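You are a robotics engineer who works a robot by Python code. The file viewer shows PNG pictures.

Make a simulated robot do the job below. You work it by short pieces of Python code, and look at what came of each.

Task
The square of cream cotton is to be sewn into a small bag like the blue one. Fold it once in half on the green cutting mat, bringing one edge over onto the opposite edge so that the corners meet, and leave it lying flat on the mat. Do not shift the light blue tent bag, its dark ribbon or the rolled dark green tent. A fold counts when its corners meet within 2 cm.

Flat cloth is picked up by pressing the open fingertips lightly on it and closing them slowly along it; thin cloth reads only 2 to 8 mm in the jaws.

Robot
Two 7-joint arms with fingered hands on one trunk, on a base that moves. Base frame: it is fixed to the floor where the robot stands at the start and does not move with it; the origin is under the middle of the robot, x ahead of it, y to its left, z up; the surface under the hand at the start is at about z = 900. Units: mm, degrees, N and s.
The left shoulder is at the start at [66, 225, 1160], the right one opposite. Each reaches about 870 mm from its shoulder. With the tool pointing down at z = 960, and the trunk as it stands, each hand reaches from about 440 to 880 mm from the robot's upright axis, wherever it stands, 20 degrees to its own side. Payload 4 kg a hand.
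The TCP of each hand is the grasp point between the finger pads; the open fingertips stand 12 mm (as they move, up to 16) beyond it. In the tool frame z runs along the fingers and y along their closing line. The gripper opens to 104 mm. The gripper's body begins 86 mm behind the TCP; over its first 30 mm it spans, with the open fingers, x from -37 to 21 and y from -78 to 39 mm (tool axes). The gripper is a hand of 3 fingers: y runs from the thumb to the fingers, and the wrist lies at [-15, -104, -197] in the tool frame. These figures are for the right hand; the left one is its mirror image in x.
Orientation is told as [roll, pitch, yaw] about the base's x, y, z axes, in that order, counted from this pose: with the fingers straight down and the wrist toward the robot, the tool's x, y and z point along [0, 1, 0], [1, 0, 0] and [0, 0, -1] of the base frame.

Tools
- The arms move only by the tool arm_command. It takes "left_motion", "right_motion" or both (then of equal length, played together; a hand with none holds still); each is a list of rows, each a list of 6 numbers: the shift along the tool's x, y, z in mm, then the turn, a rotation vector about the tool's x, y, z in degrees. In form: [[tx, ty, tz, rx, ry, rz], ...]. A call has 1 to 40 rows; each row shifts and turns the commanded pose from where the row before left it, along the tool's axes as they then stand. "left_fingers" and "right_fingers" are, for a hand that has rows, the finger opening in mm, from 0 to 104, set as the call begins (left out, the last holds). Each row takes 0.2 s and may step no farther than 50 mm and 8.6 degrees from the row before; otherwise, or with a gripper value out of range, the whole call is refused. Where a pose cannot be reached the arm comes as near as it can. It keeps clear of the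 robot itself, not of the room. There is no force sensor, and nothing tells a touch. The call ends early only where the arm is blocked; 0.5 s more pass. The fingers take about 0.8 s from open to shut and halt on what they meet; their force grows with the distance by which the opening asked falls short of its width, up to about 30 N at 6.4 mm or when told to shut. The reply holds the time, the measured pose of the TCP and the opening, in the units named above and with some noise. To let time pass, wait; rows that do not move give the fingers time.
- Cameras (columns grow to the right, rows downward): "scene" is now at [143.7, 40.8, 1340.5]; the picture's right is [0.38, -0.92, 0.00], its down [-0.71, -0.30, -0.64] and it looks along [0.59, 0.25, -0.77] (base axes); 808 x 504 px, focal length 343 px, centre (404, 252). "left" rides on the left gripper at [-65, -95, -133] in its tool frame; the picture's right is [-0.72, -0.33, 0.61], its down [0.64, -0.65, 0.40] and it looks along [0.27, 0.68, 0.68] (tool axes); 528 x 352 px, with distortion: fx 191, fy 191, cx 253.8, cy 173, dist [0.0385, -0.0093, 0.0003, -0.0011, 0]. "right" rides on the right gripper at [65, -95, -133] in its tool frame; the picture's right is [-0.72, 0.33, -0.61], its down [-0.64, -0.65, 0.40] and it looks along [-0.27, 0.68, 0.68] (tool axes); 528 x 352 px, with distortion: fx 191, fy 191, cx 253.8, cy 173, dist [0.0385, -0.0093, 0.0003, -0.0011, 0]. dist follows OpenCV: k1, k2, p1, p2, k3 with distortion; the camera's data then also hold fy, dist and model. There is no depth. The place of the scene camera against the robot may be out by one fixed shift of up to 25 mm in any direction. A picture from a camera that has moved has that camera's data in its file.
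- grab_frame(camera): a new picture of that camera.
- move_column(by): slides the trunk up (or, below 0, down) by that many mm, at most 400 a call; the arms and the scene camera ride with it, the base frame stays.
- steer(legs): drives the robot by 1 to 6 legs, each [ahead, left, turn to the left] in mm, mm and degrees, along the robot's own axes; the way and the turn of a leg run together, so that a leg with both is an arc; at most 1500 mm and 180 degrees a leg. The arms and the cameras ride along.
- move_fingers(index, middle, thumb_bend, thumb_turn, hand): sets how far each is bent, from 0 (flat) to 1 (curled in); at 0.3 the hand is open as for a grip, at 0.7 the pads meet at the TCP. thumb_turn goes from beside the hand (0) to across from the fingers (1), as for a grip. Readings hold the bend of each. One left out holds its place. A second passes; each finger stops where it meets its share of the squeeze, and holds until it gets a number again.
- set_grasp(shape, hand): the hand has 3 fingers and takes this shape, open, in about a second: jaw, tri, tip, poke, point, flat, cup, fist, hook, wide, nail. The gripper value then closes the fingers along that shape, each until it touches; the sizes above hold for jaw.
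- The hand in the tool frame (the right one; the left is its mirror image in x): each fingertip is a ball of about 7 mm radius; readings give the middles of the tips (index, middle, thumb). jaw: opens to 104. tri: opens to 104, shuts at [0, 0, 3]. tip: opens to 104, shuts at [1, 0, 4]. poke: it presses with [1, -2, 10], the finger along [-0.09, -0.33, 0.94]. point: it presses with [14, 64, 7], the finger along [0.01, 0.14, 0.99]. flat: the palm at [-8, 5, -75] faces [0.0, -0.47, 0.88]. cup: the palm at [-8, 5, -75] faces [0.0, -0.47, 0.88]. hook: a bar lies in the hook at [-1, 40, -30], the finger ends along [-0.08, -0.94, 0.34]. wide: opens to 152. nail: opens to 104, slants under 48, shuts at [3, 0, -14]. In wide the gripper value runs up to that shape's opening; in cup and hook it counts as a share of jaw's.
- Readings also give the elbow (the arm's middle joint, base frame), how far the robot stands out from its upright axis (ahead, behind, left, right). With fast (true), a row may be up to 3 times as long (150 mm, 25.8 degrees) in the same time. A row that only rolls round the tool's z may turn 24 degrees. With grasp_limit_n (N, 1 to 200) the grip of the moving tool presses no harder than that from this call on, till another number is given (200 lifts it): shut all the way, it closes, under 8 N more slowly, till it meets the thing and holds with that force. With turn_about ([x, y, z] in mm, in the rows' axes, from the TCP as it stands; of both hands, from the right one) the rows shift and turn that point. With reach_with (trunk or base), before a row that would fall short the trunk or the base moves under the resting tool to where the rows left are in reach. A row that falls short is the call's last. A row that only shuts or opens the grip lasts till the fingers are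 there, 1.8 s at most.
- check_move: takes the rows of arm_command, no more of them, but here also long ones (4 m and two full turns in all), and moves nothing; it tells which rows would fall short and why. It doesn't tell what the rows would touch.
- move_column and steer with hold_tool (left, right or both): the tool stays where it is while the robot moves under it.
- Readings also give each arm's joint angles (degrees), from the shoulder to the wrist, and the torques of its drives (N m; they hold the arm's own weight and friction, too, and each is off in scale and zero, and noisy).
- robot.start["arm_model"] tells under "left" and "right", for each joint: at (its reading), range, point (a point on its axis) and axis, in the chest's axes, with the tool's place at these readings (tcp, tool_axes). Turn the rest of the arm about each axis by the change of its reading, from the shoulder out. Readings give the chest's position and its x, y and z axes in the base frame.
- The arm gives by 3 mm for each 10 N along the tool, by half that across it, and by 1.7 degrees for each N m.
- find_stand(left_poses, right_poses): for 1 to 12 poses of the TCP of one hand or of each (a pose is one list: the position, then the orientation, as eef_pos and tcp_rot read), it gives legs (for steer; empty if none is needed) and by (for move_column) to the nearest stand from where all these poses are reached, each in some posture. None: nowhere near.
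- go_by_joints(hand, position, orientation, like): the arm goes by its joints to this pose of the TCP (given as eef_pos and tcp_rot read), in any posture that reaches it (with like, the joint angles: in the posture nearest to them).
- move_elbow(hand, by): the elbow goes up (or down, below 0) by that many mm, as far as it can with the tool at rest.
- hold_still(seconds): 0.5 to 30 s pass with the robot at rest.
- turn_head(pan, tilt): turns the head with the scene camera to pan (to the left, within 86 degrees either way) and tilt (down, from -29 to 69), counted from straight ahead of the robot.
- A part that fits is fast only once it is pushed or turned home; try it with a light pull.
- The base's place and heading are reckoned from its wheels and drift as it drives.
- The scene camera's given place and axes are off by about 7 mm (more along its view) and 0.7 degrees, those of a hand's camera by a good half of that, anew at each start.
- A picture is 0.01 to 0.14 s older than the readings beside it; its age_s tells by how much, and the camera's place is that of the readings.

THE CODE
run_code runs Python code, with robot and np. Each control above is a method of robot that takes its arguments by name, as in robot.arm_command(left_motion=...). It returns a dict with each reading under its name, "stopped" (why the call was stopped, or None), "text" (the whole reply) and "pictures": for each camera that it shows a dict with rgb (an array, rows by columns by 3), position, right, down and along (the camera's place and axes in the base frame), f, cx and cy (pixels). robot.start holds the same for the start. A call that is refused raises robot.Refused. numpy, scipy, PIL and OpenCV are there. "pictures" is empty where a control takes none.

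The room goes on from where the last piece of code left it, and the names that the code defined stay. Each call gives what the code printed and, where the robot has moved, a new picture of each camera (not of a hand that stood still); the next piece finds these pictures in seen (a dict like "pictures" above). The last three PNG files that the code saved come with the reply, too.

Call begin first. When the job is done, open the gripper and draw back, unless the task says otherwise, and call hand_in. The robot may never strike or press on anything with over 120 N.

Request:
begin()

```text
The code runs in /workdir/runs/start0.
t: 0.0
left_eef_pos: [380.8, 477.7, 1104.9]
left_tcp_rot: [0.0, 0.1, 0.0]
left_gripper_width: 103.6
left_shape: jaw
left_bend: [0.3, 0.3, 0.3, 0.97]
left_fingertips: [[-6.3, 57.7, 2.6], [11.0, 58.1, 4.5], [-0.1, -58.9, 2.1]]
left_joint angles: [-10.7, 70.7, 52.6, 121.0, 82.7, -99.2, 13.3]
left_joint torques: [3.57, 15.1, 5.27, -0.15, -0.02, 0.72, 0.09]
left_elbow: [53.8, 536.6, 1079.7]
right_eef_pos: [608.6, 61.1, 1093.1]
right_tcp_rot: [-0.1, 0.1, -0.1]
right_gripper_width: 103.5
right_shape: jaw
right_bend: [0.3, 0.3, 0.3, 0.97]
right_fingertips: [[5.9, 58.4, 2.0], [-11.0, 59.4, 4.1], [0.4, -59.2, 2.2]]
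right_joint angles: [81.9, 22.0, -45.4, 88.0, 44.7, -103.7, 64.5]
right_joint torques: [19.35, 3.38, 5.05, 4.31, -0.43, 0.34, -0.28]
right_elbow: [412.1, -235.2, 1156.3]
trunk travel left (down, up): [-575.0, 365.0]
robot x, y, heading: [-1.8, -0.5, 0.2]
stands out: [685.0, 307.0, 601.0, 308.0]
chest position: [1.5, 3.4, 1158.8]
chest axes: [[1.0, 0.0, -0.0022], [0.0, 1.0, -0.0021], [0.0022, 0.0021, 1.0]]
head pan, tilt: [22.6, 50.0]
at 0 s; pictures: scene, right, left
```

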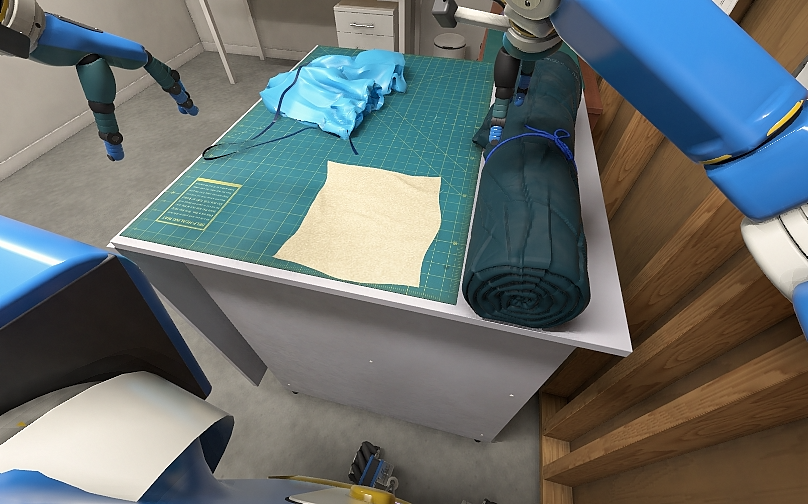

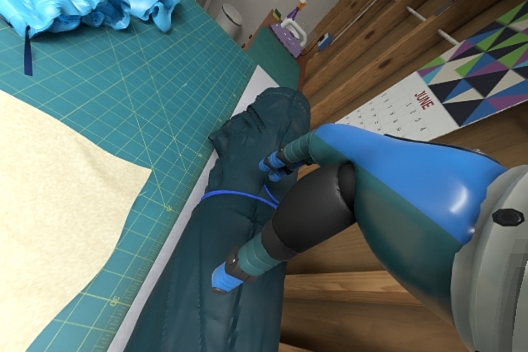

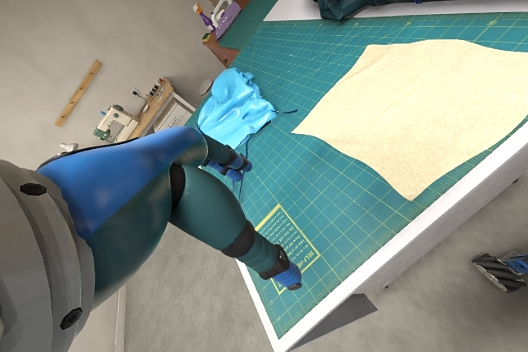

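```python
import numpy as np, cv2
from PIL import Image
S=robot.start
print(S.keys())
for k,p in S['pictures'].items():
    print(k,{a:(b if a!='rgb' else b.shape) for a,b in p.items()})
print(S['arm_model'])
def save(p,name,s=2,crop=None):
    im=p['rgb']
    if crop: im=im[crop[1]:crop[3],crop[0]:crop[2]]
    Image.fromarray(im).resize((int(im.shape[1]*s),int(im.shape[0]*s)),Image.LANCZOS).save(name)
save(S['pictures']['scene'],'a.png',4,(230,120,500,320))
save(S['pictures']['left'],'b.png',2.5)
save(S['pictures']['right'],'c.png',2.5)
```

```text
dict_keys(['stopped', 'text', 't', 'left_eef_pos', 'left_tcp_rot', 'left_gripper_width', 'left_shape', 'left_bend', 'left_fingertips', 'left_joint angles', 'left_joint torques', 'left_elbow', 'right_eef_pos', 'right_tcp_rot', 'right_gripper_width', 'right_shape', 'right_bend', 'right_fingertips', 'right_joint angles', 'right_joint torques', 'right_elbow', 'trunk travel left (down, up)', 'robot x, y, heading', 'stands out', 'chest position', 'chest axes', 'head pan, tilt', 'pictures', 'arm_model'])
scene {'position': array([ 143.7,   40.8, 1340.5]), 'right': array([ 0.3849, -0.923 ,  0.0011]), 'down': array([-0.7082, -0.2961, -0.6409]), 'along': array([ 0.5919,  0.2459, -0.7676]), 'f': 343.2, 'cx': 404.0, 'cy': 252.0, 'age_s': 0.039, 'rgb': (504, 808, 3)}
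right {'position': array([ 515.3,  126.5, 1227.1]), 'right': array([ 0.3258, -0.7191,  0.6138]), 'down': array([-0.6539, -0.6402, -0.403 ]), 'along': array([ 0.6827, -0.2701, -0.6789]), 'f': 191.0, 'cx': 253.8, 'cy': 173.0, 'fy': 191.0, 'dist': array([ 0.0385, -0.0093,  0.0003, -0.0011,  0.    ]), 'model': 'radial', 'age_s': 0.048, 'rgb': (352, 528, 3)}
left {'position': array([ 288. ,  413.3, 1236.8]), 'right': array([-0.3257, -0.7202, -0.6126]), 'down': array([-0.6533,  0.6398, -0.4048]), 'along': array([ 0.6835,  0.2683, -0.6788]), 'f': 191.0, 'cx': 253.8, 'cy': 173.0, 'fy': 191.0, 'dist': array([ 0.0385, -0.0093,  0.0003, -0.0011,  0.    ]), 'model': 'radial', 'age_s': 0.025, 'rgb': (352, 528, 3)}
{'left': {'at': [-10.72, 70.74, 52.57, 120.97, 82.69, -99.16, 13.32], 'range': [[-66.0, 170.0], [-23.0, 147.0], [-147.0, 147.0], [2.0, 144.0], [-164.0, 164.0], [-115.0, 115.0], [-172.0, 172.0]], 'point': [[67.5, 152.5, 1.3], [63.6, 222.4, 1.8], [53.1, 312.8, -28.7], [49.9, 532.7, -81.0], [126.7, 538.0, -7.0], [272.3, 488.0, 146.7], [305.5, 488.1, 102.9]], 'axis': [[0.0006, -0.9547, -0.2976], [0.9829, 0.0553, -0.1754], [0.1098, -0.9417, 0.3182], [0.6909, -0.1578, -0.7055], [-0.6692, 0.2297, -0.7067], [-0.1834, -0.9727, -0.1424], [-0.6044, -0.0027, 0.7967]], 'slides': [False, False, False, False, False, False, False], 'tcp': [377.4, 473.5, -50.2], 'tool_axes': [[-0.0001, 1.0, 0.0033], [1.0, 0.0001, 0.0032], [0.0032, 0.0033, -1.0]]}, 'right': {'at': [81.9, 21.97, -45.4, 88.02, 44.71, -103.71, 64.47], 'range': [[-66.0, 170.0], [-23.0, 147.0], [-147.0, 147.0], [2.0, 144.0], [-164.0, 164.0], [-115.0, 115.0], [-172.0, 172.0]], 'point': [[67.5, -157.5, 0.7], [87.9, -222.3, 17.6], [182.7, -233.9, 7.2], [408.4, -234.5, -3.4], [457.4, -149.4, 38.4], [498.9, 41.0, 135.2], [532.1, 41.1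, 91.4]], 'axis': [[-0.0006, -0.956, 0.2935], [-0.1388, -0.2906, -0.9467], [0.9868, -0.1208, -0.1076], [0.0405, -0.4595, 0.8872], [0.1907, 0.8752, 0.4446], [0.7188, -0.433, 0.544], [0.6043, 0.0022, -0.7968]], 'slides': [False, False, False, False, False, False, False], 'tcp': [603.9, 56.7, -61.7], 'tool_axes': [[0.0004, 1.0, 0.0031], [1.0, -0.0004, 0.0031], [0.0031, 0.0031, -1.0]]}}
at 0 s; pictures: a.png, b.png, c.png
```

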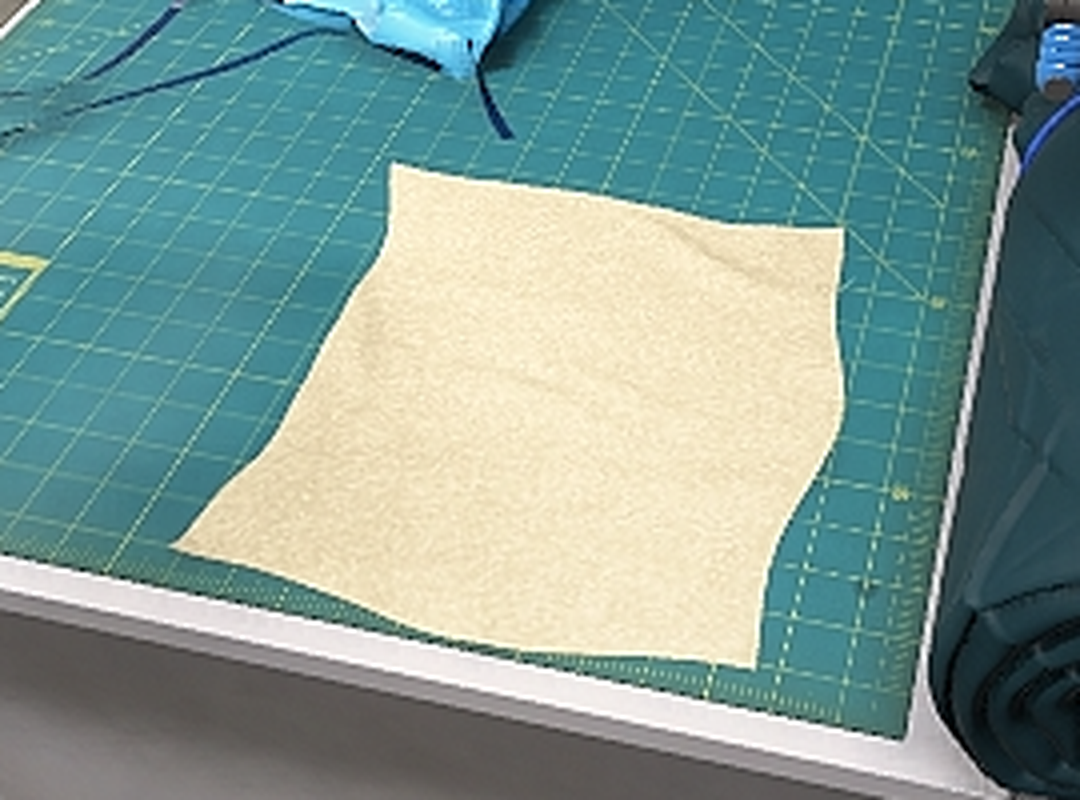

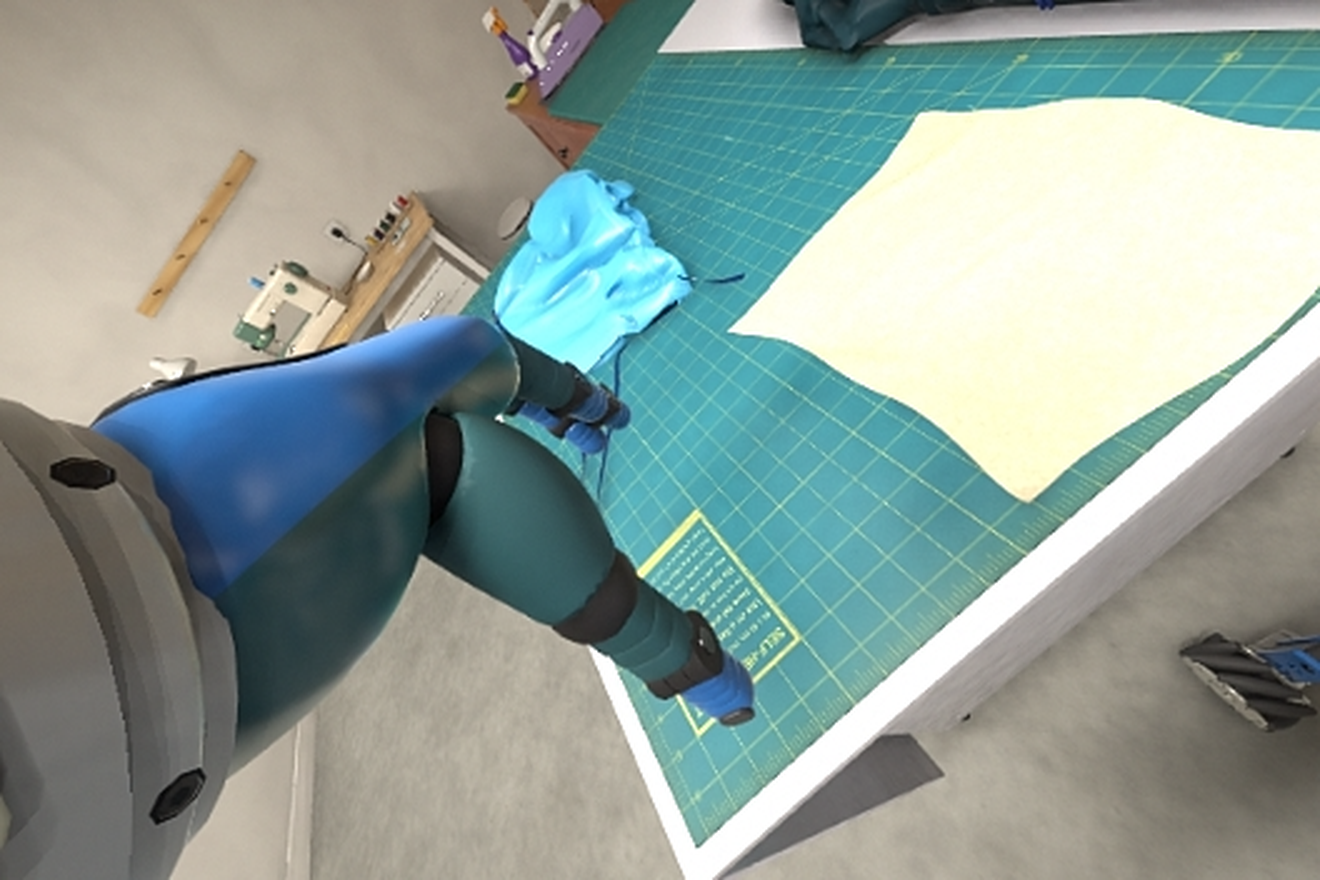

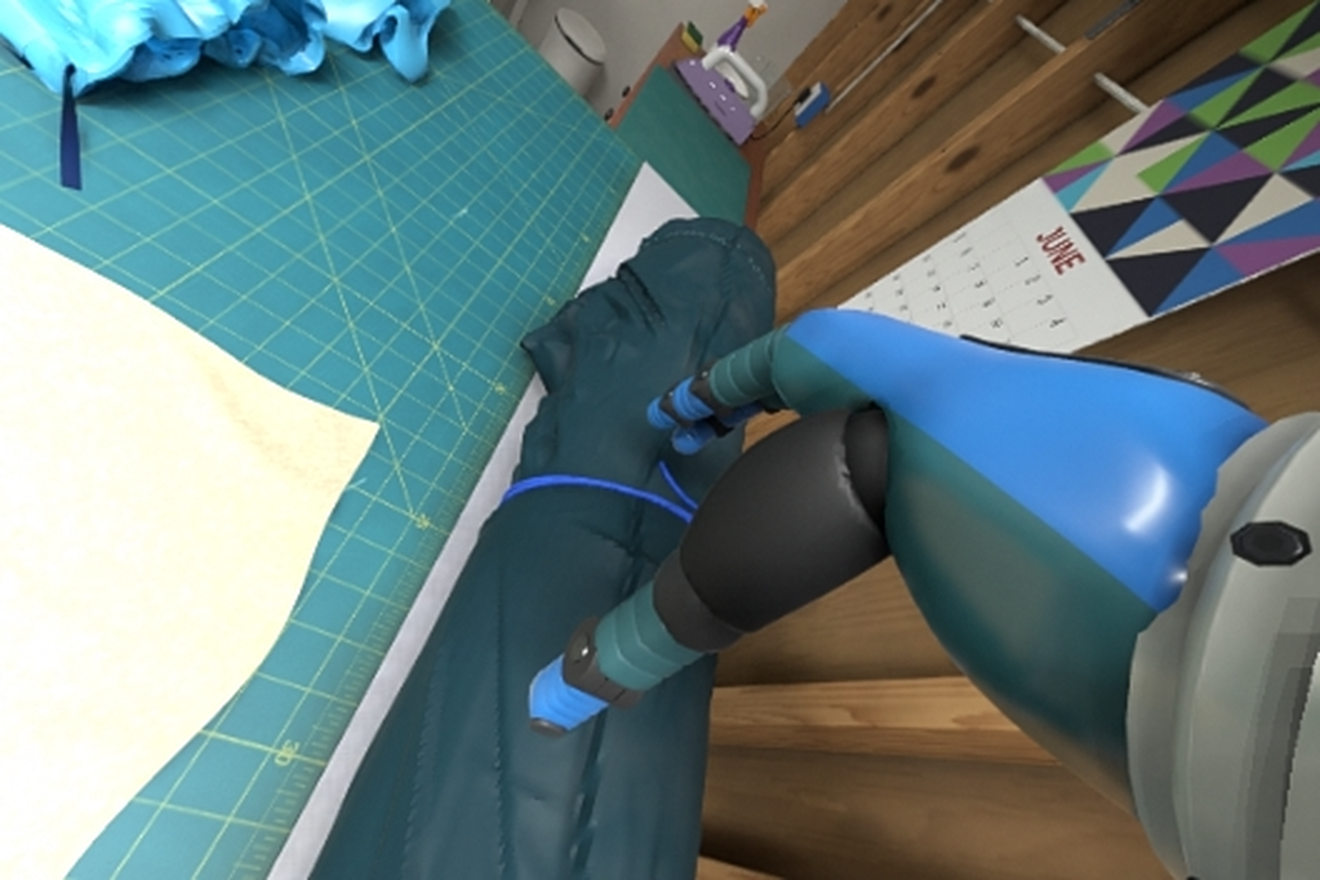

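```python
def ray(p,u,v):
    if 'dist' in p:
        K=np.array([[p['f'],0,p['cx']],[0,p['fy'],p['cy']],[0,0,1]])
        x,y=cv2.undistortPoints(np.array([[[u,v]]],float),K,np.array(p['dist']))[0,0]
    else: x,y=(u-p['cx'])/p['f'],(v-p['cy'])/p['f']
    d=x*np.array(p['right'])+y*np.array(p['down'])+np.array(p['along'])
    return np.array(p['position']),d/np.linalg.norm(d)
def onz(p,u,v,z=900):
    o,d=ray(p,u,v); return o+d*(z-o[2])/d[2]
def tri(*obs):
    A=np.zeros((3,3));b=np.zeros(3);R=[]
    for p,u,v in obs:
        o,d=ray(p,u,v);M=np.eye(3)-np.outer(d,d);A+=M;b+=M@o;R.append((o,M))
    X=np.linalg.solve(A,b)
    return X.round(1),[round(float(np.linalg.norm(M@(X-o))),1) for o,M in R]
def proj(p,X):
    X=np.atleast_2d(np.array(X,float))-p['position']
    c=np.stack([X@p['right'],X@p['down'],X@p['along']],1)
    if 'dist' in p:
        K=np.array([[p['f'],0,p['cx']],[0,p['fy'],p['cy']],[0,0,1]])
        return cv2.projectPoints(c,np.zeros(3),np.zeros(3),K,np.array(p['dist']))[0][:,0]
    return np.stack([c[:,0]/c[:,2]*p['f']+p['cx'],c[:,1]/c[:,2]*p['f']+p['cy']],1)
P0=S['pictures'];sc,le,ri=P0['scene'],P0['left'],P0['right']
np.set_printoptions(suppress=True,precision=1,linewidth=150)
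sA,sB,sC,sD=(328-.4,160.75-.4),(441.25-.4,177.25-.4),(419-.4,286.75-.4),(273-.4,256.5-.4)
lA,lB,lD=(728/2.5-.3,331/2.5-.3),(918/2.5-.3,113/2.5-.3),(1030/2.5-.3,502/2.5-.3)
rB=(379/2.5-.3,424/2.5-.3)
print('A',tri((sc,*sA),(le,*lA)))
print('B',tri((sc,*sB),(le,*lB)),tri((ri,*rB),(le,*lB)),tri((sc,*sB),(ri,*rB)))
print('D',tri((sc,*sD),(le,*lD)))
for n,q in zip('ABCD',(sA,sB,sC,sD)): print(n,onz(sc,*q))
for n,q in zip('ABD',(lA,lB,lD)): print(n,onz(le,*q))
print(onz(ri,*rB))
for n,q in dict(matNR=(456,305),matNL=(120,236),tabNL=(108,245),tabNR=(632,352),ribbon=(356.5,154),tentL=(464,290)).items(): print(n,onz(sc,*q))
```

```text
A (array([625.4, 409.6, 924.2]), [2.3, 2.3])
B (array([665.3, 181. , 924.2]), [1.1, 1.1]) (array([685.3, 167.2, 904.9]), [1.2, 1.2]) (array([672.4, 173.2, 922.2]), [9.3, 9.3])
D (array([371.9, 356.3, 929.9]), [2.4, 2.4])
A [657.  432.4 900. ]
B [697.4 189.4 900. ]
C [428.3 134.5 900. ]
D [391.3 379.1 900. ]
A [647.9 409.5 900. ]
B [692.7 163.8 900. ]
D [377.4 351.6 900. ]
[686.8 167.1 900. ]
matNR [418.7  71.5 900. ]
matNL [326.4 651.2 900. ]
tabNL [303.7 651.9 900. ]
tabNR [ 439.9 -168.7  900. ]
ribbon [701.8 386.  900. ]
tentL [448.9  68.  900. ]
at 0 s; pictures: none, as the robot has not moved
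```

```python
import time
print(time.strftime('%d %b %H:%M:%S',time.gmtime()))
from scipy.spatial.transform import Rotation as Rot
R0=np.array([[0,1,0],[1,0,0],[0,0,-1.]]).T
def Rm(rpy): return Rot.from_euler('xyz',rpy,degrees=True).as_matrix()@R0
r=robot.arm_command(right_motion=[[0,0,-20,0,0,0]]*3)
print(r['text'])
r=robot.turn_head(pan=85,tilt=55)
print(r['pictures'].keys())
save(r['pictures']['scene'],'a.png',1)
r=robot.turn_head(pan=-85,tilt=55)
save(r['pictures']['scene'],'b.png',1)
r=robot.turn_head(pan=22,tilt=50)
```

```text
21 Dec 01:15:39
t: 1.8
left_eef_pos: [380.5, 477.9, 1105.3]
left_tcp_rot: [0.0, 0.1, 0.0]
left_gripper_width: 103.6
left_shape: jaw
left_bend: [0.3, 0.3, 0.3, 0.97]
left_fingertips: [[-6.3, 57.7, 2.6], [11.0, 58.1, 4.5], [-0.1, -58.9, 2.1]]
left_joint angles: [-10.7, 70.8, 52.6, 120.9, 82.8, -99.2, 13.3]
left_joint torques: [3.73, 15.55, 5.45, -0.24, -0.03, 0.79, 0.02]
left_elbow: [53.8, 536.6, 1079.7]
right_eef_pos: [608.5, 60.8, 1156.5]
right_tcp_rot: [-0.1, 0.1, -0.1]
right_gripper_width: 103.5
right_shape: jaw
right_bend: [0.3, 0.3, 0.3, 0.97]
right_fingertips: [[5.9, 58.4, 2.0], [-11.0, 59.4, 4.1], [0.4, -59.2, 2.2]]
right_joint angles: [89.6, 22.9, -43.9, 83.4, 50.1, -105.8, 62.7]
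right_joint torques: [19.17, 4.89, 5.06, 3.69, -0.42, 0.4, -0.21]
right_elbow: [410.7, -219.5, 1201.4]
right joints allow a turn about the tool's z of: [70.0, -120.0]
trunk travel left (down, up): [-575.0, 365.0]
robot x, y, heading: [-1.8, -0.5, 0.2]
stands out: [684.0, 307.0, 601.0, 310.0]
chest position: [1.3, 3.4, 1159.1]
chest axes: [[1.0, 0.0, -0.002], [0.0, 1.0, -0.0021], [0.002, 0.0021, 1.0]]
head pan, tilt: [22.6, 50.0]
dict_keys([])
Traceback (most recent call last):
  File "code3", line 11, in <module>
    save(r['pictures']['scene'],'a.png',1)
         ~~~~~~~~~~~~~^^^^^^^^^
KeyError: 'scene'
at 3 s; pictures: scene, right
```

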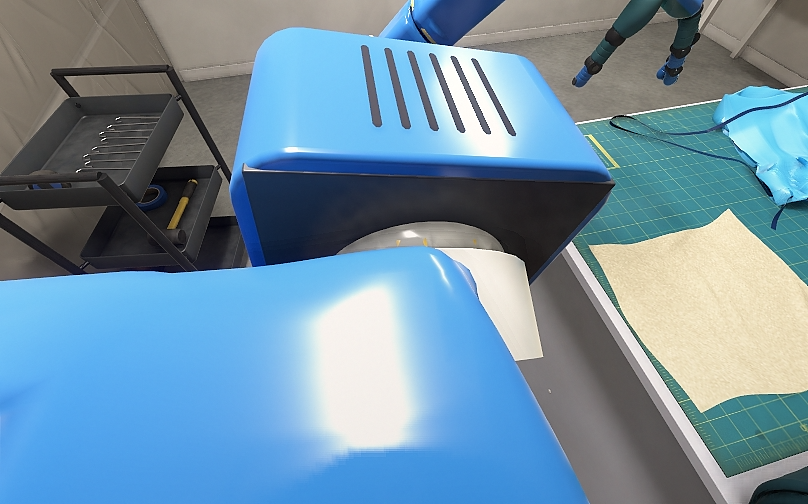

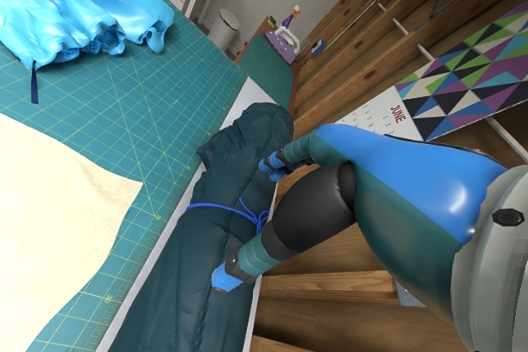

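```python
p=seen['scene'];print(p['position'],p['along'])
pL=p
for n,q,zs in [('lowtray near R',(205,272),(250,350,450)),('lowtray far R',(220,170),(250,350,450)),('toptray near R',(135,208),(650,750,850)),('toptray far R',(180,97),(650,750,850)),('handle near',(105,177),(800,900)),('handle far',(170,67),(800,900))]:
    print(n,[onz(p,*q,z) for z in zs])
robot.turn_head(pan=86,tilt=30)
g=robot.grab_frame(camera='scene');print(g.keys())
pL2=g['pictures']['scene'];save(pL2,'a.png',1.5)
robot.turn_head(pan=-86,tilt=45)
g=robot.grab_frame(camera='scene');pR=g['pictures']['scene'];save(pR,'b.png',1.5)
robot.turn_head(pan=22,tilt=55)
```

```text
[  60.7   93.9 1332.6] [ 0.   0.6 -0.8]
lowtray near R [array([-618.,  822.,  250.]), array([-555.3,  754.8,  350. ]), array([-492.6,  687.5,  450. ])]
lowtray far R [array([-684.3, 1383. ,  250. ]), array([-615.5, 1263.9,  350. ]), array([-546.7, 1144.8,  450. ])]
toptray near R [array([-602.8,  774.7,  650. ]), array([-505.6,  675. ,  750. ]), array([-408.4,  575.2,  850. ])]
toptray far R [array([-634.4, 1307.9,  650. ]), array([-532.6, 1130. ,  750. ]), array([-430.8,  952.2,  850. ])]
handle near [array([-557.7,  727.4,  800. ]), array([-441.6,  608.4,  900. ])]
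handle far [array([-558.8, 1211.4,  800. ]), array([-442.5, 1001.6,  900. ])]
dict_keys(['stopped', 'text', 'taken', 'pictures'])
at 10 s; pictures: scene, a.png, b.png
```

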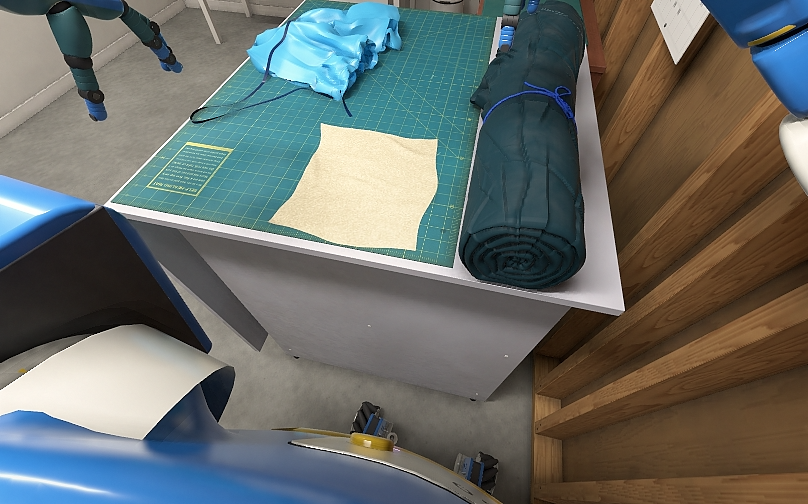

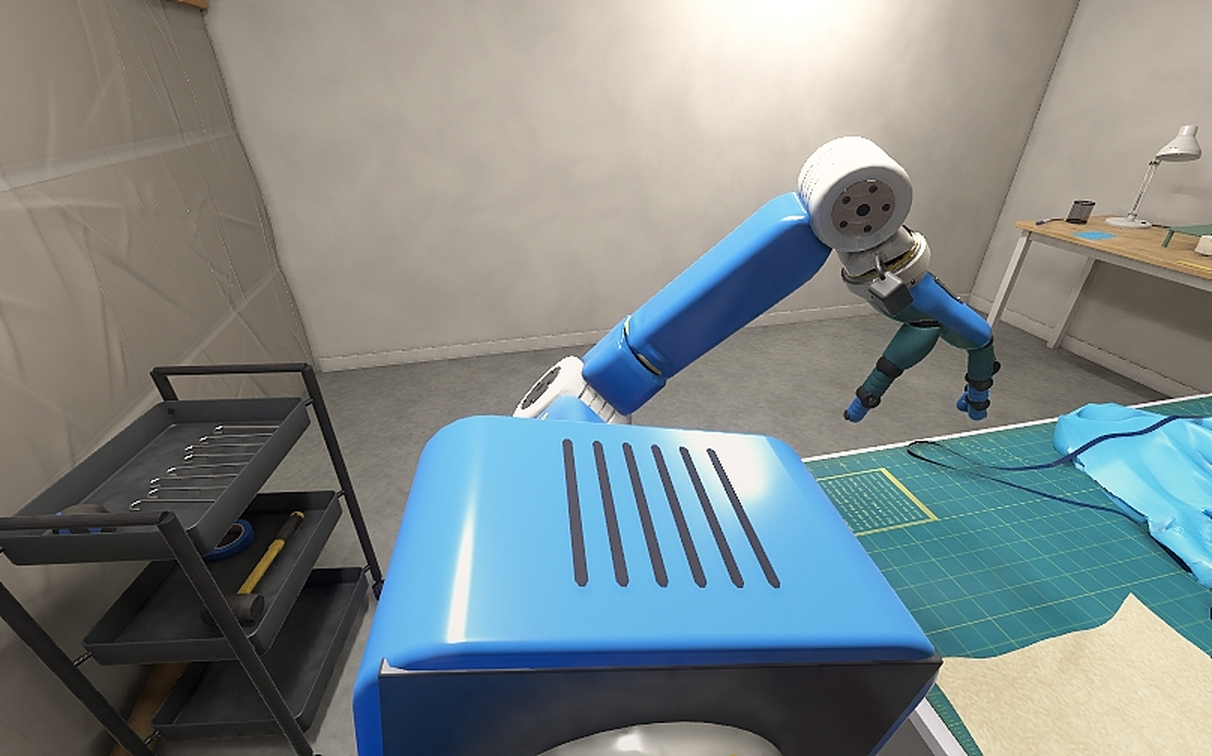

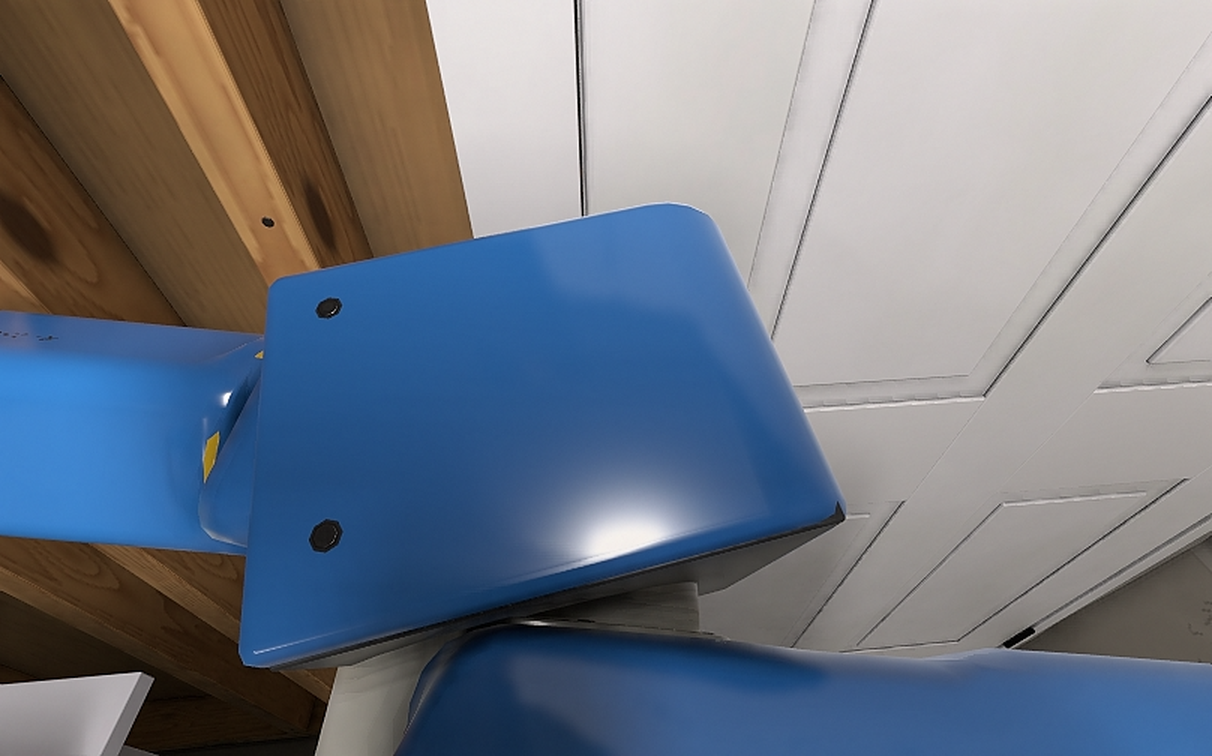

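```python
r=robot.steer(legs=[[-70,160,0],[0,0,9.2]])
print(r['text'])
robot.turn_head(pan=0,tilt=48)
```

```text
t: 12.8
left_eef_pos: [227.3, 701.1, 1100.2]
left_tcp_rot: [-0.6, 0.1, 9.3]
left_gripper_width: 103.6
left_shape: jaw
left_bend: [0.3, 0.3, 0.3, 0.97]
left_fingertips: [[-6.3, 57.7, 2.6], [11.0, 58.1, 4.5], [-0.1, -58.9, 2.1]]
left_joint angles: [-10.8, 70.7, 52.6, 120.8, 82.7, -99.2, 13.3]
left_joint torques: [4.72, 15.86, 5.35, 0.49, 0.03, 0.66, 0.03]
left_elbow: [-106.5, 697.8, 1078.3]
right_eef_pos: [518.1, 325.5, 1155.4]
right_tcp_rot: [-0.6, 0.1, 9.2]
right_gripper_width: 103.5
right_shape: jaw
right_bend: [0.3, 0.3, 0.3, 0.97]
right_fingertips: [[5.9, 58.4, 2.0], [-11.0, 59.4, 4.1], [0.4, -59.2, 2.2]]
right_joint angles: [89.6, 22.9, -43.9, 83.3, 50.2, -105.8, 62.6]
right_joint torques: [18.49, 5.89, 5.92, 3.8, -0.33, 0.27, -0.3]
right_elbow: [369.5, 6.7, 1200.6]
trunk travel left (down, up): [-575.0, 365.0]
robot x, y, heading: [-73.3, 159.1, 9.5]
stands out: [684.0, 346.0, 608.0, 304.0]
chest position: [-69.7, 169.1, 1159.9]
chest axes: [[0.9869, 0.161, -0.0024], [-0.1611, 0.9869, -0.0083], [0.001, 0.0085, 1.0]]
head pan, tilt: [21.9, 55.1]
at 14 s; pictures: scene, right, left
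```

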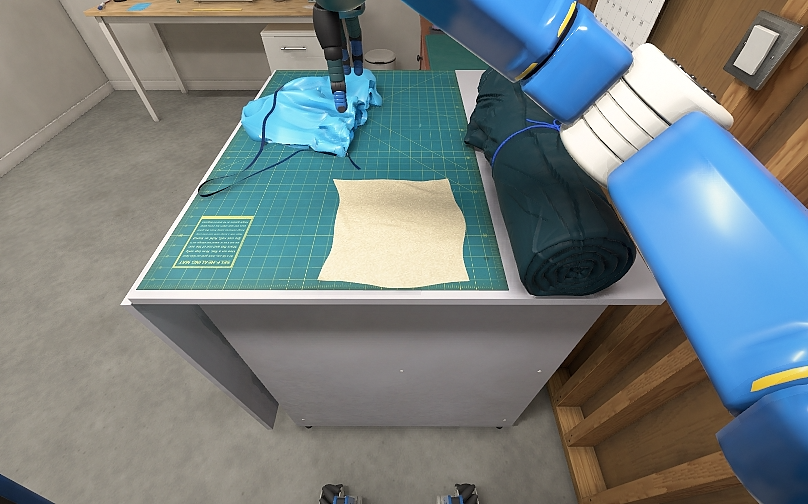

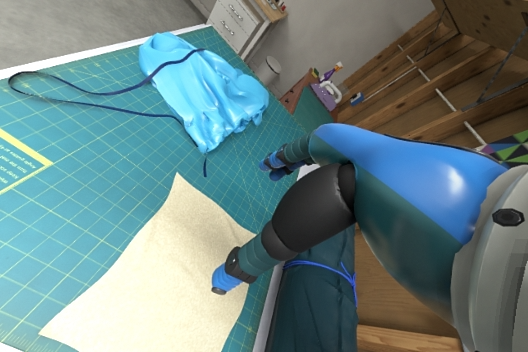

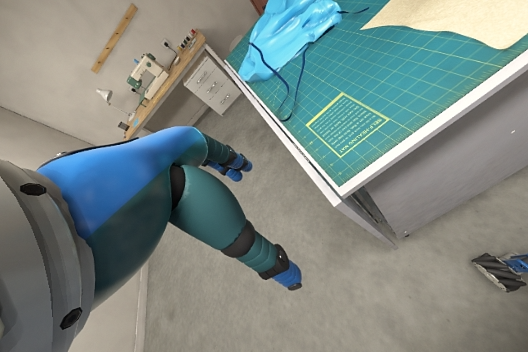

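```python
HD=9.4;O=np.array([-73.3,159.1,0]);RW=Rot.from_euler('z',HD,degrees=True).as_matrix()
def w2b(X): return np.asarray(X,float)@RW.T+O
def b2w(X): return (np.asarray(X,float)-O)@RW
def ortho(p,z=904,xr=(430,860),yr=(-230,230),s=2,grid=True):
    xs=np.arange(xr[1],xr[0],-1/s);ys=np.arange(yr[1],yr[0],-1/s)
    Y,X=np.meshgrid(ys,xs)
    Pw=np.stack([X.ravel(),Y.ravel(),np.full(X.size,z)],1)
    Pb=w2b(Pw)-p['position']
    c=np.stack([Pb@p['right'],Pb@p['down'],Pb@p['along']],1)
    x=c[:,0]/c[:,2];y=c[:,1]/c[:,2]
    bad=c[:,2]<=1
    if 'dist' in p:
        k1,k2,p1,p2,k3=p['dist'];r2=x*x+y*y;bad|=r2>3.5
        f=1+k1*r2+k2*r2*r2
        x,y=x*f+2*p1*x*y+p2*(r2+2*x*x),y*f+p1*(r2+2*y*y)+2*p2*x*y
    u=x*p['f']+p['cx'];v=y*p['f']+p['cy'];u[bad]=-99
    im=cv2.remap(p['rgb'],u.reshape(X.shape).astype('f4'),v.reshape(X.shape).astype('f4'),cv2.INTER_CUBIC)
    if grid:
        im=im.copy()
        for gx in range(int(np.ceil(xr[0]/50)*50),xr[1],50):
            j=int((xr[1]-gx)*s);cv2.putText(im,str(gx),(2,j+4),0,.45,(255,0,0),1)
            for gy in range(int(np.ceil(yr[0]/50)*50),yr[1],50):
                i=int((yr[1]-gy)*s);cv2.drawMarker(im,(i,j),(255,0,0),cv2.MARKER_CROSS,7,1)
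        for gy in range(int(np.ceil(yr[0]/50)*50),yr[1],50):
            cv2.putText(im,str(gy),(int((yr[1]-gy)*s)-12,14),0,.45,(255,0,0),1)
    return im
def sv(im,n): Image.fromarray(im).save(n)
sv(ortho(seen['scene']),'a.png');sv(ortho(seen['right']),'b.png')
st=robot.hold_still(seconds=0.5)
for h in('left','right'): print(b2w(st[h+'_eef_pos']))
print(b2w([[645,410,0],[686,167,0],[415,110,0],[375,352,0]]))
```

```text
[ 384.3  480.3 1103.8]
[ 610.1   60.4 1156. ]
[[ 749.6  130.2    0. ]
 [ 750.4 -116.2    0. ]
 [ 473.7 -128.2    0. ]
 [ 473.8  117.1    0. ]]
at 15 s; pictures: scene, a.png, b.png
```

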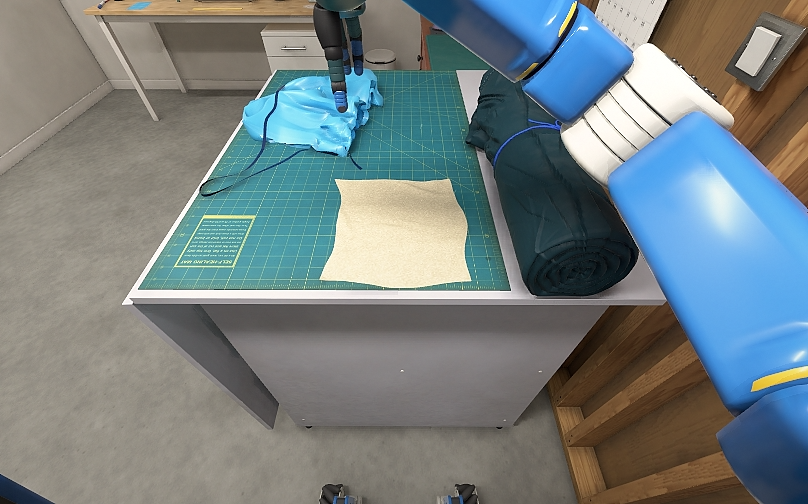

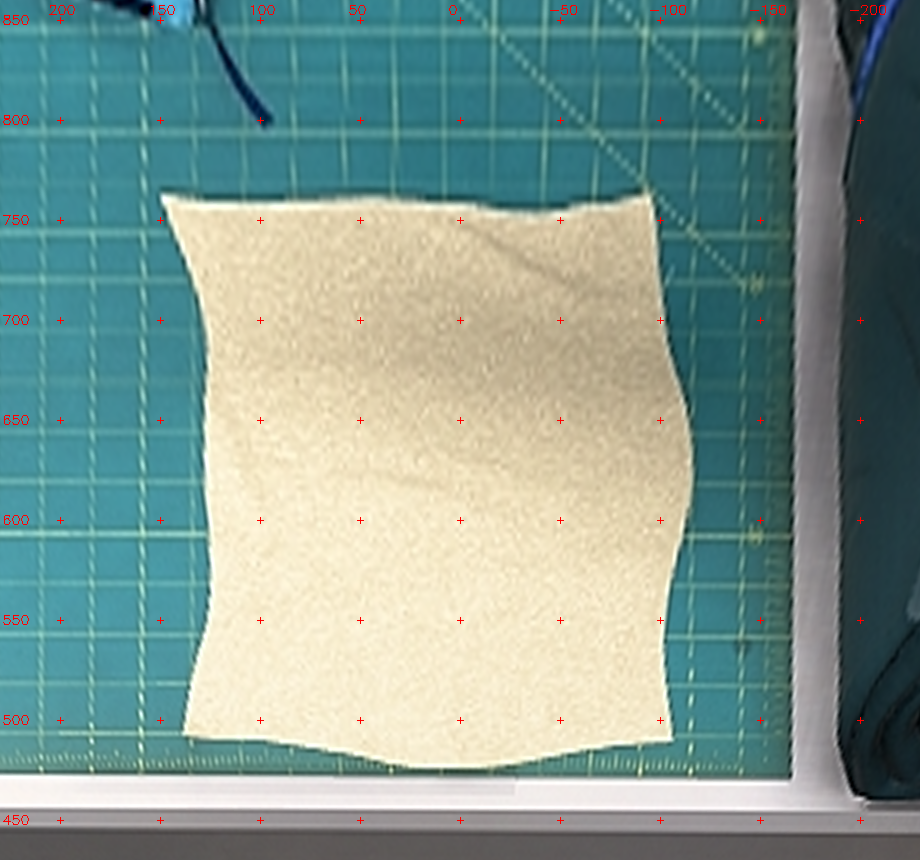

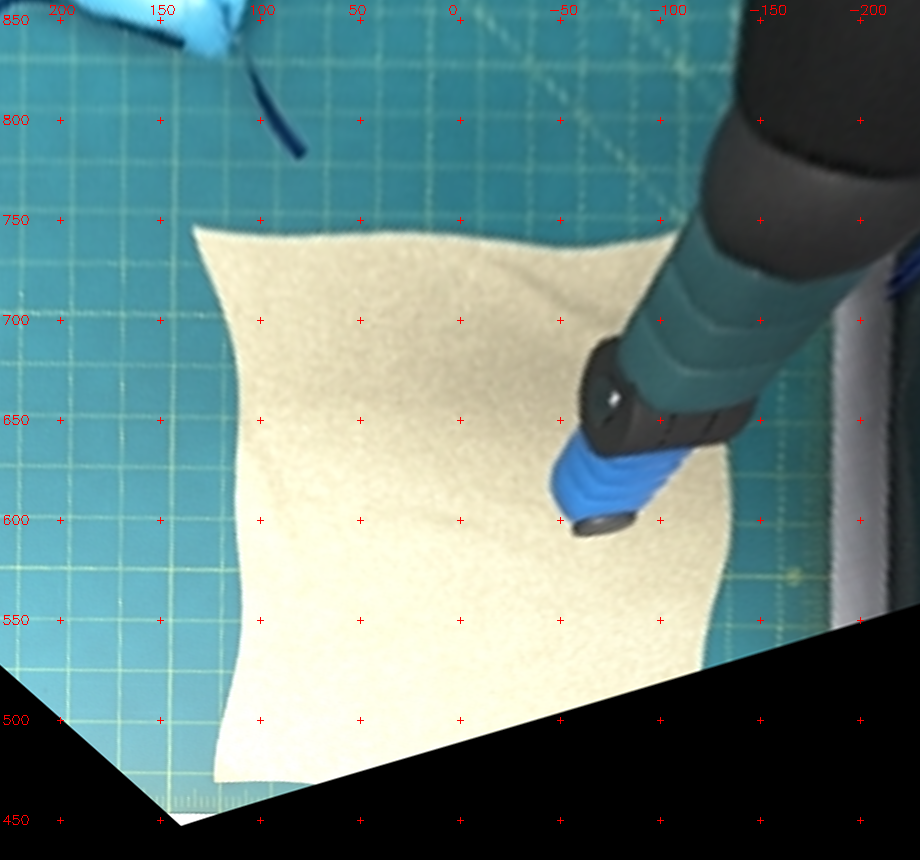

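```python
def RWt(pitch=0,yaw=0,roll=0):  # tool axes in W; pitch>0: fingers point away from robot
    return Rot.from_euler('xyz',[roll,-pitch,yaw],degrees=True).as_matrix()@R0
def meas(r,h): return b2w(r[h+'_eef_pos']),RW.T@Rm(r[h+'_tcp_rot'])
CMD={}
def sync(r=None,hands=('left','right')):
    r=r or robot.hold_still(seconds=0.5)
    for h in hands: CMD[h]=meas(r,h)
    return r
def rows_for(start,poses):
    p,R=start;rows=[]
    for q,Q in poses:
        rows.append([*map(float,R.T@(np.array(q,float)-p)),*map(float,Rot.from_matrix(R.T@Q).as_rotvec(degrees=True))]);p,R=np.array(q,float),Q
    return rows
def interp(a,b,n):
    rv=Rot.from_matrix(a[1].T@b[1]).as_rotvec()
    return [(a[0]+(np.array(b[0],float)-a[0])*t,a[1]@Rot.from_rotvec(rv*t).as_matrix()) for t in np.arange(1,n+1)/n]
def show(r):
    for h in('left','right'):
        p,R=meas(r,h);e=Rot.from_matrix(R@R0.T).as_euler('xyz',degrees=True)
        print(h,'pos',p,'err',p-CMD[h][0],'rpy',e,'w',r[h+'_gripper_width'],'tips',r[h+'_fingertips'])
    if r['stopped']: print('STOPPED',r['stopped'])
def play(paths,quiet=False,**kw):
    global last
    a={h+'_motion':rows_for(CMD[h],ps) for h,ps in paths.items()}
    r=robot.arm_command(**a,**kw);last=r
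    for h,ps in paths.items(): CMD[h]=(np.array(ps[-1][0],float),ps[-1][1])
    extra=[l for l in r['text'].split('\n') if not any(l.startswith(k) for k in('t:','left_','right_','trunk travel','robot x','stands out','chest','head pan','left joints','right joints'))]
    if extra: print(extra)
    if not quiet or r['stopped']: show(r)
    return r
def go(left=None,right=None,step=25,rstep=6,n=None,quiet=False,**kw):
    T={h:t for h,t in(('left',left),('right',right)) if t is not None}
    T={h:((np.array(t[0],float),t[1]) if isinstance(t,tuple) else (np.array(t,float),CMD[h][1])) for h,t in T.items()}
    if n is None:
        n=1
        for h,t in T.items():
            n=max(n,int(np.ceil(np.linalg.norm(t[0]-CMD[h][0])/step)),int(np.ceil(np.degrees(Rot.from_matrix(CMD[h][1].T@t[1]).magnitude())/rstep)))
    return play({h:interp(CMD[h],t,n) for h,t in T.items()},quiet=quiet,**kw)
st=sync();show(st)
for pit in (0,30,45):
    L=[([735,115,1000],RWt()),([735,115,912],RWt()),([610,115,1020],RWt(pit/2)),([490,110,925],RWt(pit))]
    Rr=[([735,-100,1100],RWt()),([735,-100,912],RWt()),([610,-100,1020],RWt(pit/2)),([490,-105,925],RWt(pit))]
    c=robot.check_move(left_motion=rows_for(CMD['left'],L),right_motion=rows_for(CMD['right'],Rr));print(pit,c['text'])
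```

```text
left pos [ 384.4  480.8 1103.6] err [0. 0. 0.] rpy [-0.1  0.1 -0.1] w 103.6 tips [[-6.3, 57.7, 2.6], [11.0, 58.1, 4.5], [-0.1, -58.9, 2.1]]
right pos [ 610.5   61.  1155.2] err [0. 0. 0.] rpy [-0.2  0.1 -0.2] w 103.5 tips [[5.9, 58.4, 2.0], [-11.0, 59.4, 4.1], [0.4, -59.2, 2.2]]
0 every row is in reach
left fingertips at the last pose, as now bent (base frame): [[450.0, 348.0, 925.0], [449.0, 365.0, 924.0], [334.0, 335.0, 926.0]]
right fingertips at the last pose, as now bent (base frame): [[483.0, 151.0, 922.0], [487.0, 134.0, 921.0], [369.0, 126.0, 923.0]]
30 every row is in reach
left fingertips at the last pose, as now bent (base frame): [[444.0, 347.0, 954.0], [443.0, 364.0, 954.0], [343.0, 336.0, 897.0]]
right fingertips at the last pose, as now bent (base frame): [[477.0, 150.0, 952.0], [481.0, 133.0, 951.0], [377.0, 127.0, 894.0]]
45 every row is in reach
left fingertips at the last pose, as now bent (base frame): [[436.0, 346.0, 967.0], [434.0, 363.0, 967.0], [353.0, 338.0, 885.0]]
right fingertips at the last pose, as now bent (base frame): [[468.0, 149.0, 964.0], [472.0, 132.0, 964.0], [387.0, 129.0, 882.0]]
at 15 s; pictures: scene
```

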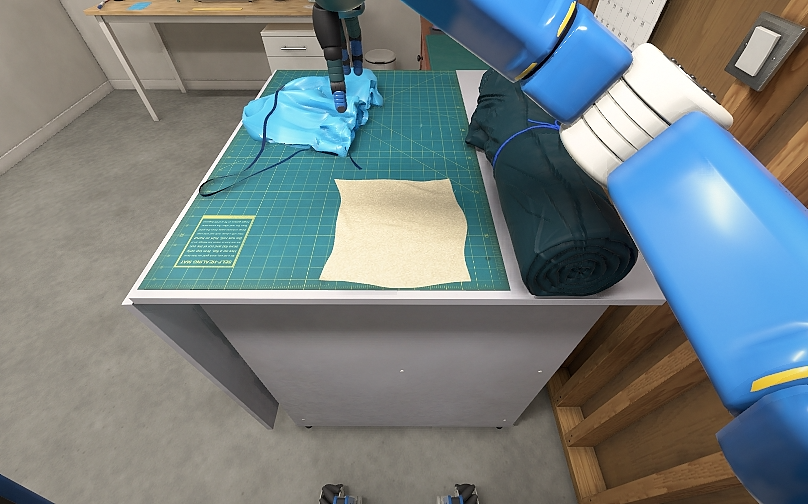

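```python
p=seen['scene']
for n,q,z in [('sill',(553,400),40),('sill2',(583,490),40),('tableR',(665,298),900),('tentL',(520,270),960),('tentR',(637,255),960)]: print(n,b2w(onz(p,*q,z)))
# tent knot
print('knot',b2w(tri((P0['scene'],556,135),(p,556,126))[0]))
r=robot.move_column(by=60);st=sync();show(st)
r=go(left=([560,250,1120],RWt()),right=([680,-80,1160],RWt()),left_fingers=40,right_fingers=40)
print(b2w(r['left_elbow']),b2w(r['right_elbow']))
r=go(left=([715,125,1030],RWt()),right=([715,-100,1030],RWt()))
print(b2w(r['left_elbow']),b2w(r['right_elbow']));print(r['text'])
```

```text
sill [ 593.4 -550.7   40. ]
sill2 [ 318.5 -564.5   40. ]
tableR [ 458.1 -405.3  900. ]
tentL [ 466.  -165.8  960. ]
tentR [ 494.5 -347.7  960. ]
knot [ 749.4 -279.5 1030.1]
left pos [ 385.4  479.9 1162.8] err [0. 0. 0.] rpy [-0.1  0.1 -0.1] w 103.6 tips [[-6.3, 57.7, 2.6], [11.0, 58.1, 4.5], [-0.1, -58.9, 2.1]]
right pos [ 608.5   60.9 1216.3] err [0. 0. 0.] rpy [-0.1  0.1 -0.2] w 103.5 tips [[5.9, 58.4, 2.0], [-11.0, 59.4, 4.1], [0.4, -59.2, 2.2]]
left pos [ 558.4  247.9 1122.6] err [-1.6 -2.1  2.6] rpy [-0.1  0.1 -0.1] w 41.2 tips [[-5.6, 27.4, 4.1], [10.7, 27.5, 3.3], [0.2, -26.9, 1.8]]
right pos [ 681.7  -79.8 1161.7] err [1.7 0.2 1.7] rpy [-0.1  0.1 -0.2] w 41.1 tips [[6.7, 26.7, 4.4], [-10.6, 28.0, 4.4], [-0.4, -27.9, 3.4]]
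[ 259.5  491.4 1199.4] [ 395.4 -318.6 1218.2]
left pos [ 714.1  124.8 1032.1] err [-0.9 -0.2  2.1] rpy [ 0.   0.2 -0.2] w 41.2 tips [[-5.6, 27.4, 4.1], [10.7, 27.5, 3.3], [0.2, -26.9, 1.8]]
right pos [ 715.9  -99.7 1028.6] err [ 0.9  0.3 -1.4] rpy [-0.1  0.1 -0. ] w 41.1 tips [[6.7, 26.7, 4.4], [-10.6, 28.0, 4.4], [-0.4, -27.9, 3.4]]
[ 378.   349.  1156.2] [ 380.8 -329.1 1154. ]
t: 22.9
left_eef_pos: [610.8, 398.9, 1032.1]
left_tcp_rot: [0.0, 0.2, 9.2]
left_gripper_width: 41.2
left_shape: jaw
left_bend: [0.55, 0.54, 0.53, 1.0]
left_fingertips: [[-5.6, 27.4, 4.1], [10.7, 27.5, 3.3], [0.2, -26.9, 1.8]]
left_joint angles: [64.5, 39.3, -45.0, 82.4, 44.6, -79.7, 46.2]
left_joint torques: [18.31, 7.24, 6.92, 1.84, -0.38, 0.65, 0.06]
left_elbow: [242.6, 565.1, 1156.2]
right_eef_pos: [649.3, 177.7, 1028.6]
right_tcp_rot: [-0.1, 0.1, 9.4]
right_gripper_width: 41.1
right_shape: jaw
right_bend: [0.55, 0.54, 0.54, 1.0]
right_fingertips: [[6.7, 26.7, 4.4], [-10.6, 28.0, 4.4], [-0.4, -27.9, 3.4]]
right_joint angles: [65.8, 35.4, -45.7, 80.1, 42.5, -80.3, 47.5]
right_joint torques: [19.9, 5.13, 5.51, 6.22, -0.44, 0.51, -0.26]
right_elbow: [356.1, -103.4, 1154.0]
left joints allow a turn about the tool's z of: [90.0, -90.0]
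right joints allow a turn about the tool's z of: [80.0, -90.0]
trunk travel left (down, up): [-635.0, 305.0]
robot x, y, heading: [-73.2, 159.0, 9.5]
stands out: [778.0, 345.0, 431.0, 409.0]
chest position: [-67.1, 160.8, 1220.6]
chest axes: [[0.987, 0.1609, -0.0031], [-0.1609, 0.987, -0.0001], [0.0031, 0.0006, 1.0]]
head pan, tilt: [-0.1, 47.9]
at 23 s; pictures: scene, right, left
```

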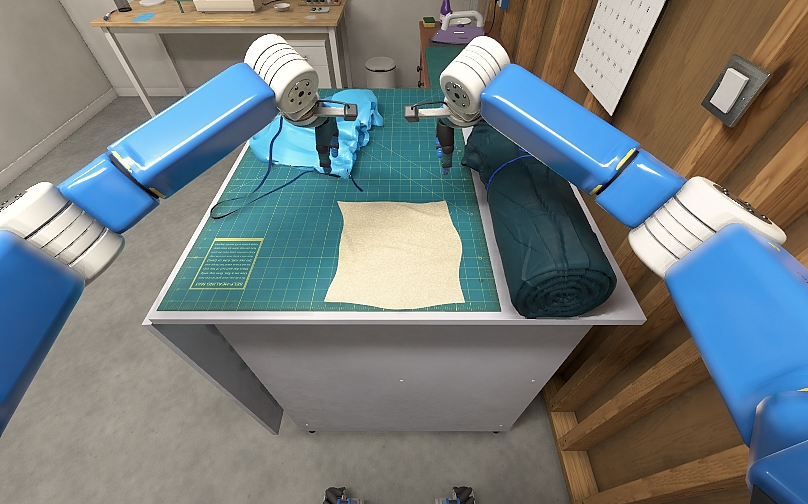

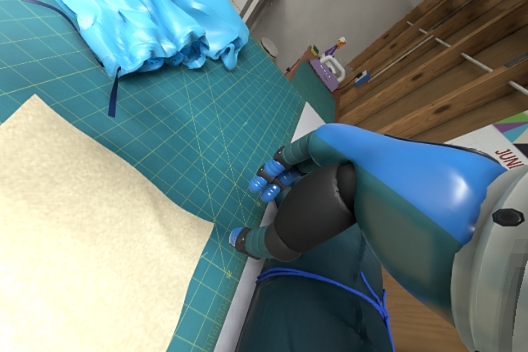

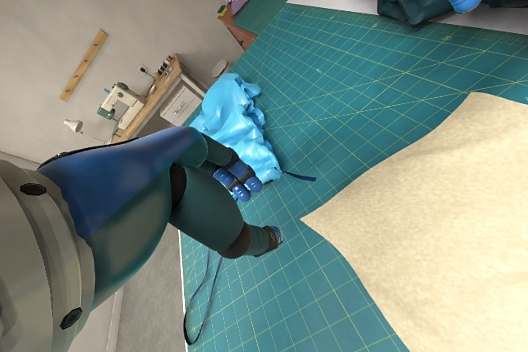

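```python
def corners(p,thr=None):
    im=p['rgb'].astype(int)
    m=((im[...,0]>120)&(im[...,0]-im[...,2]>12)&(im[...,1]>105)&(im[...,0]>=im[...,1]-5)).astype('u1')
    return m
P1=dict(seen)
save(seen['left'],'a.png',4,(260,70,528,260));save(seen['right'],'b.png',4,(0,70,280,270))
a=ortho(seen['left'],902,xr=(600,860),yr=(-200,200),s=2);b=ortho(seen['right'],902,xr=(600,860),yr=(-200,200),s=2)
sv(np.vstack([a,b]),'c.png')
```

```text
at 23 s; pictures: a.png, b.png, c.png
```

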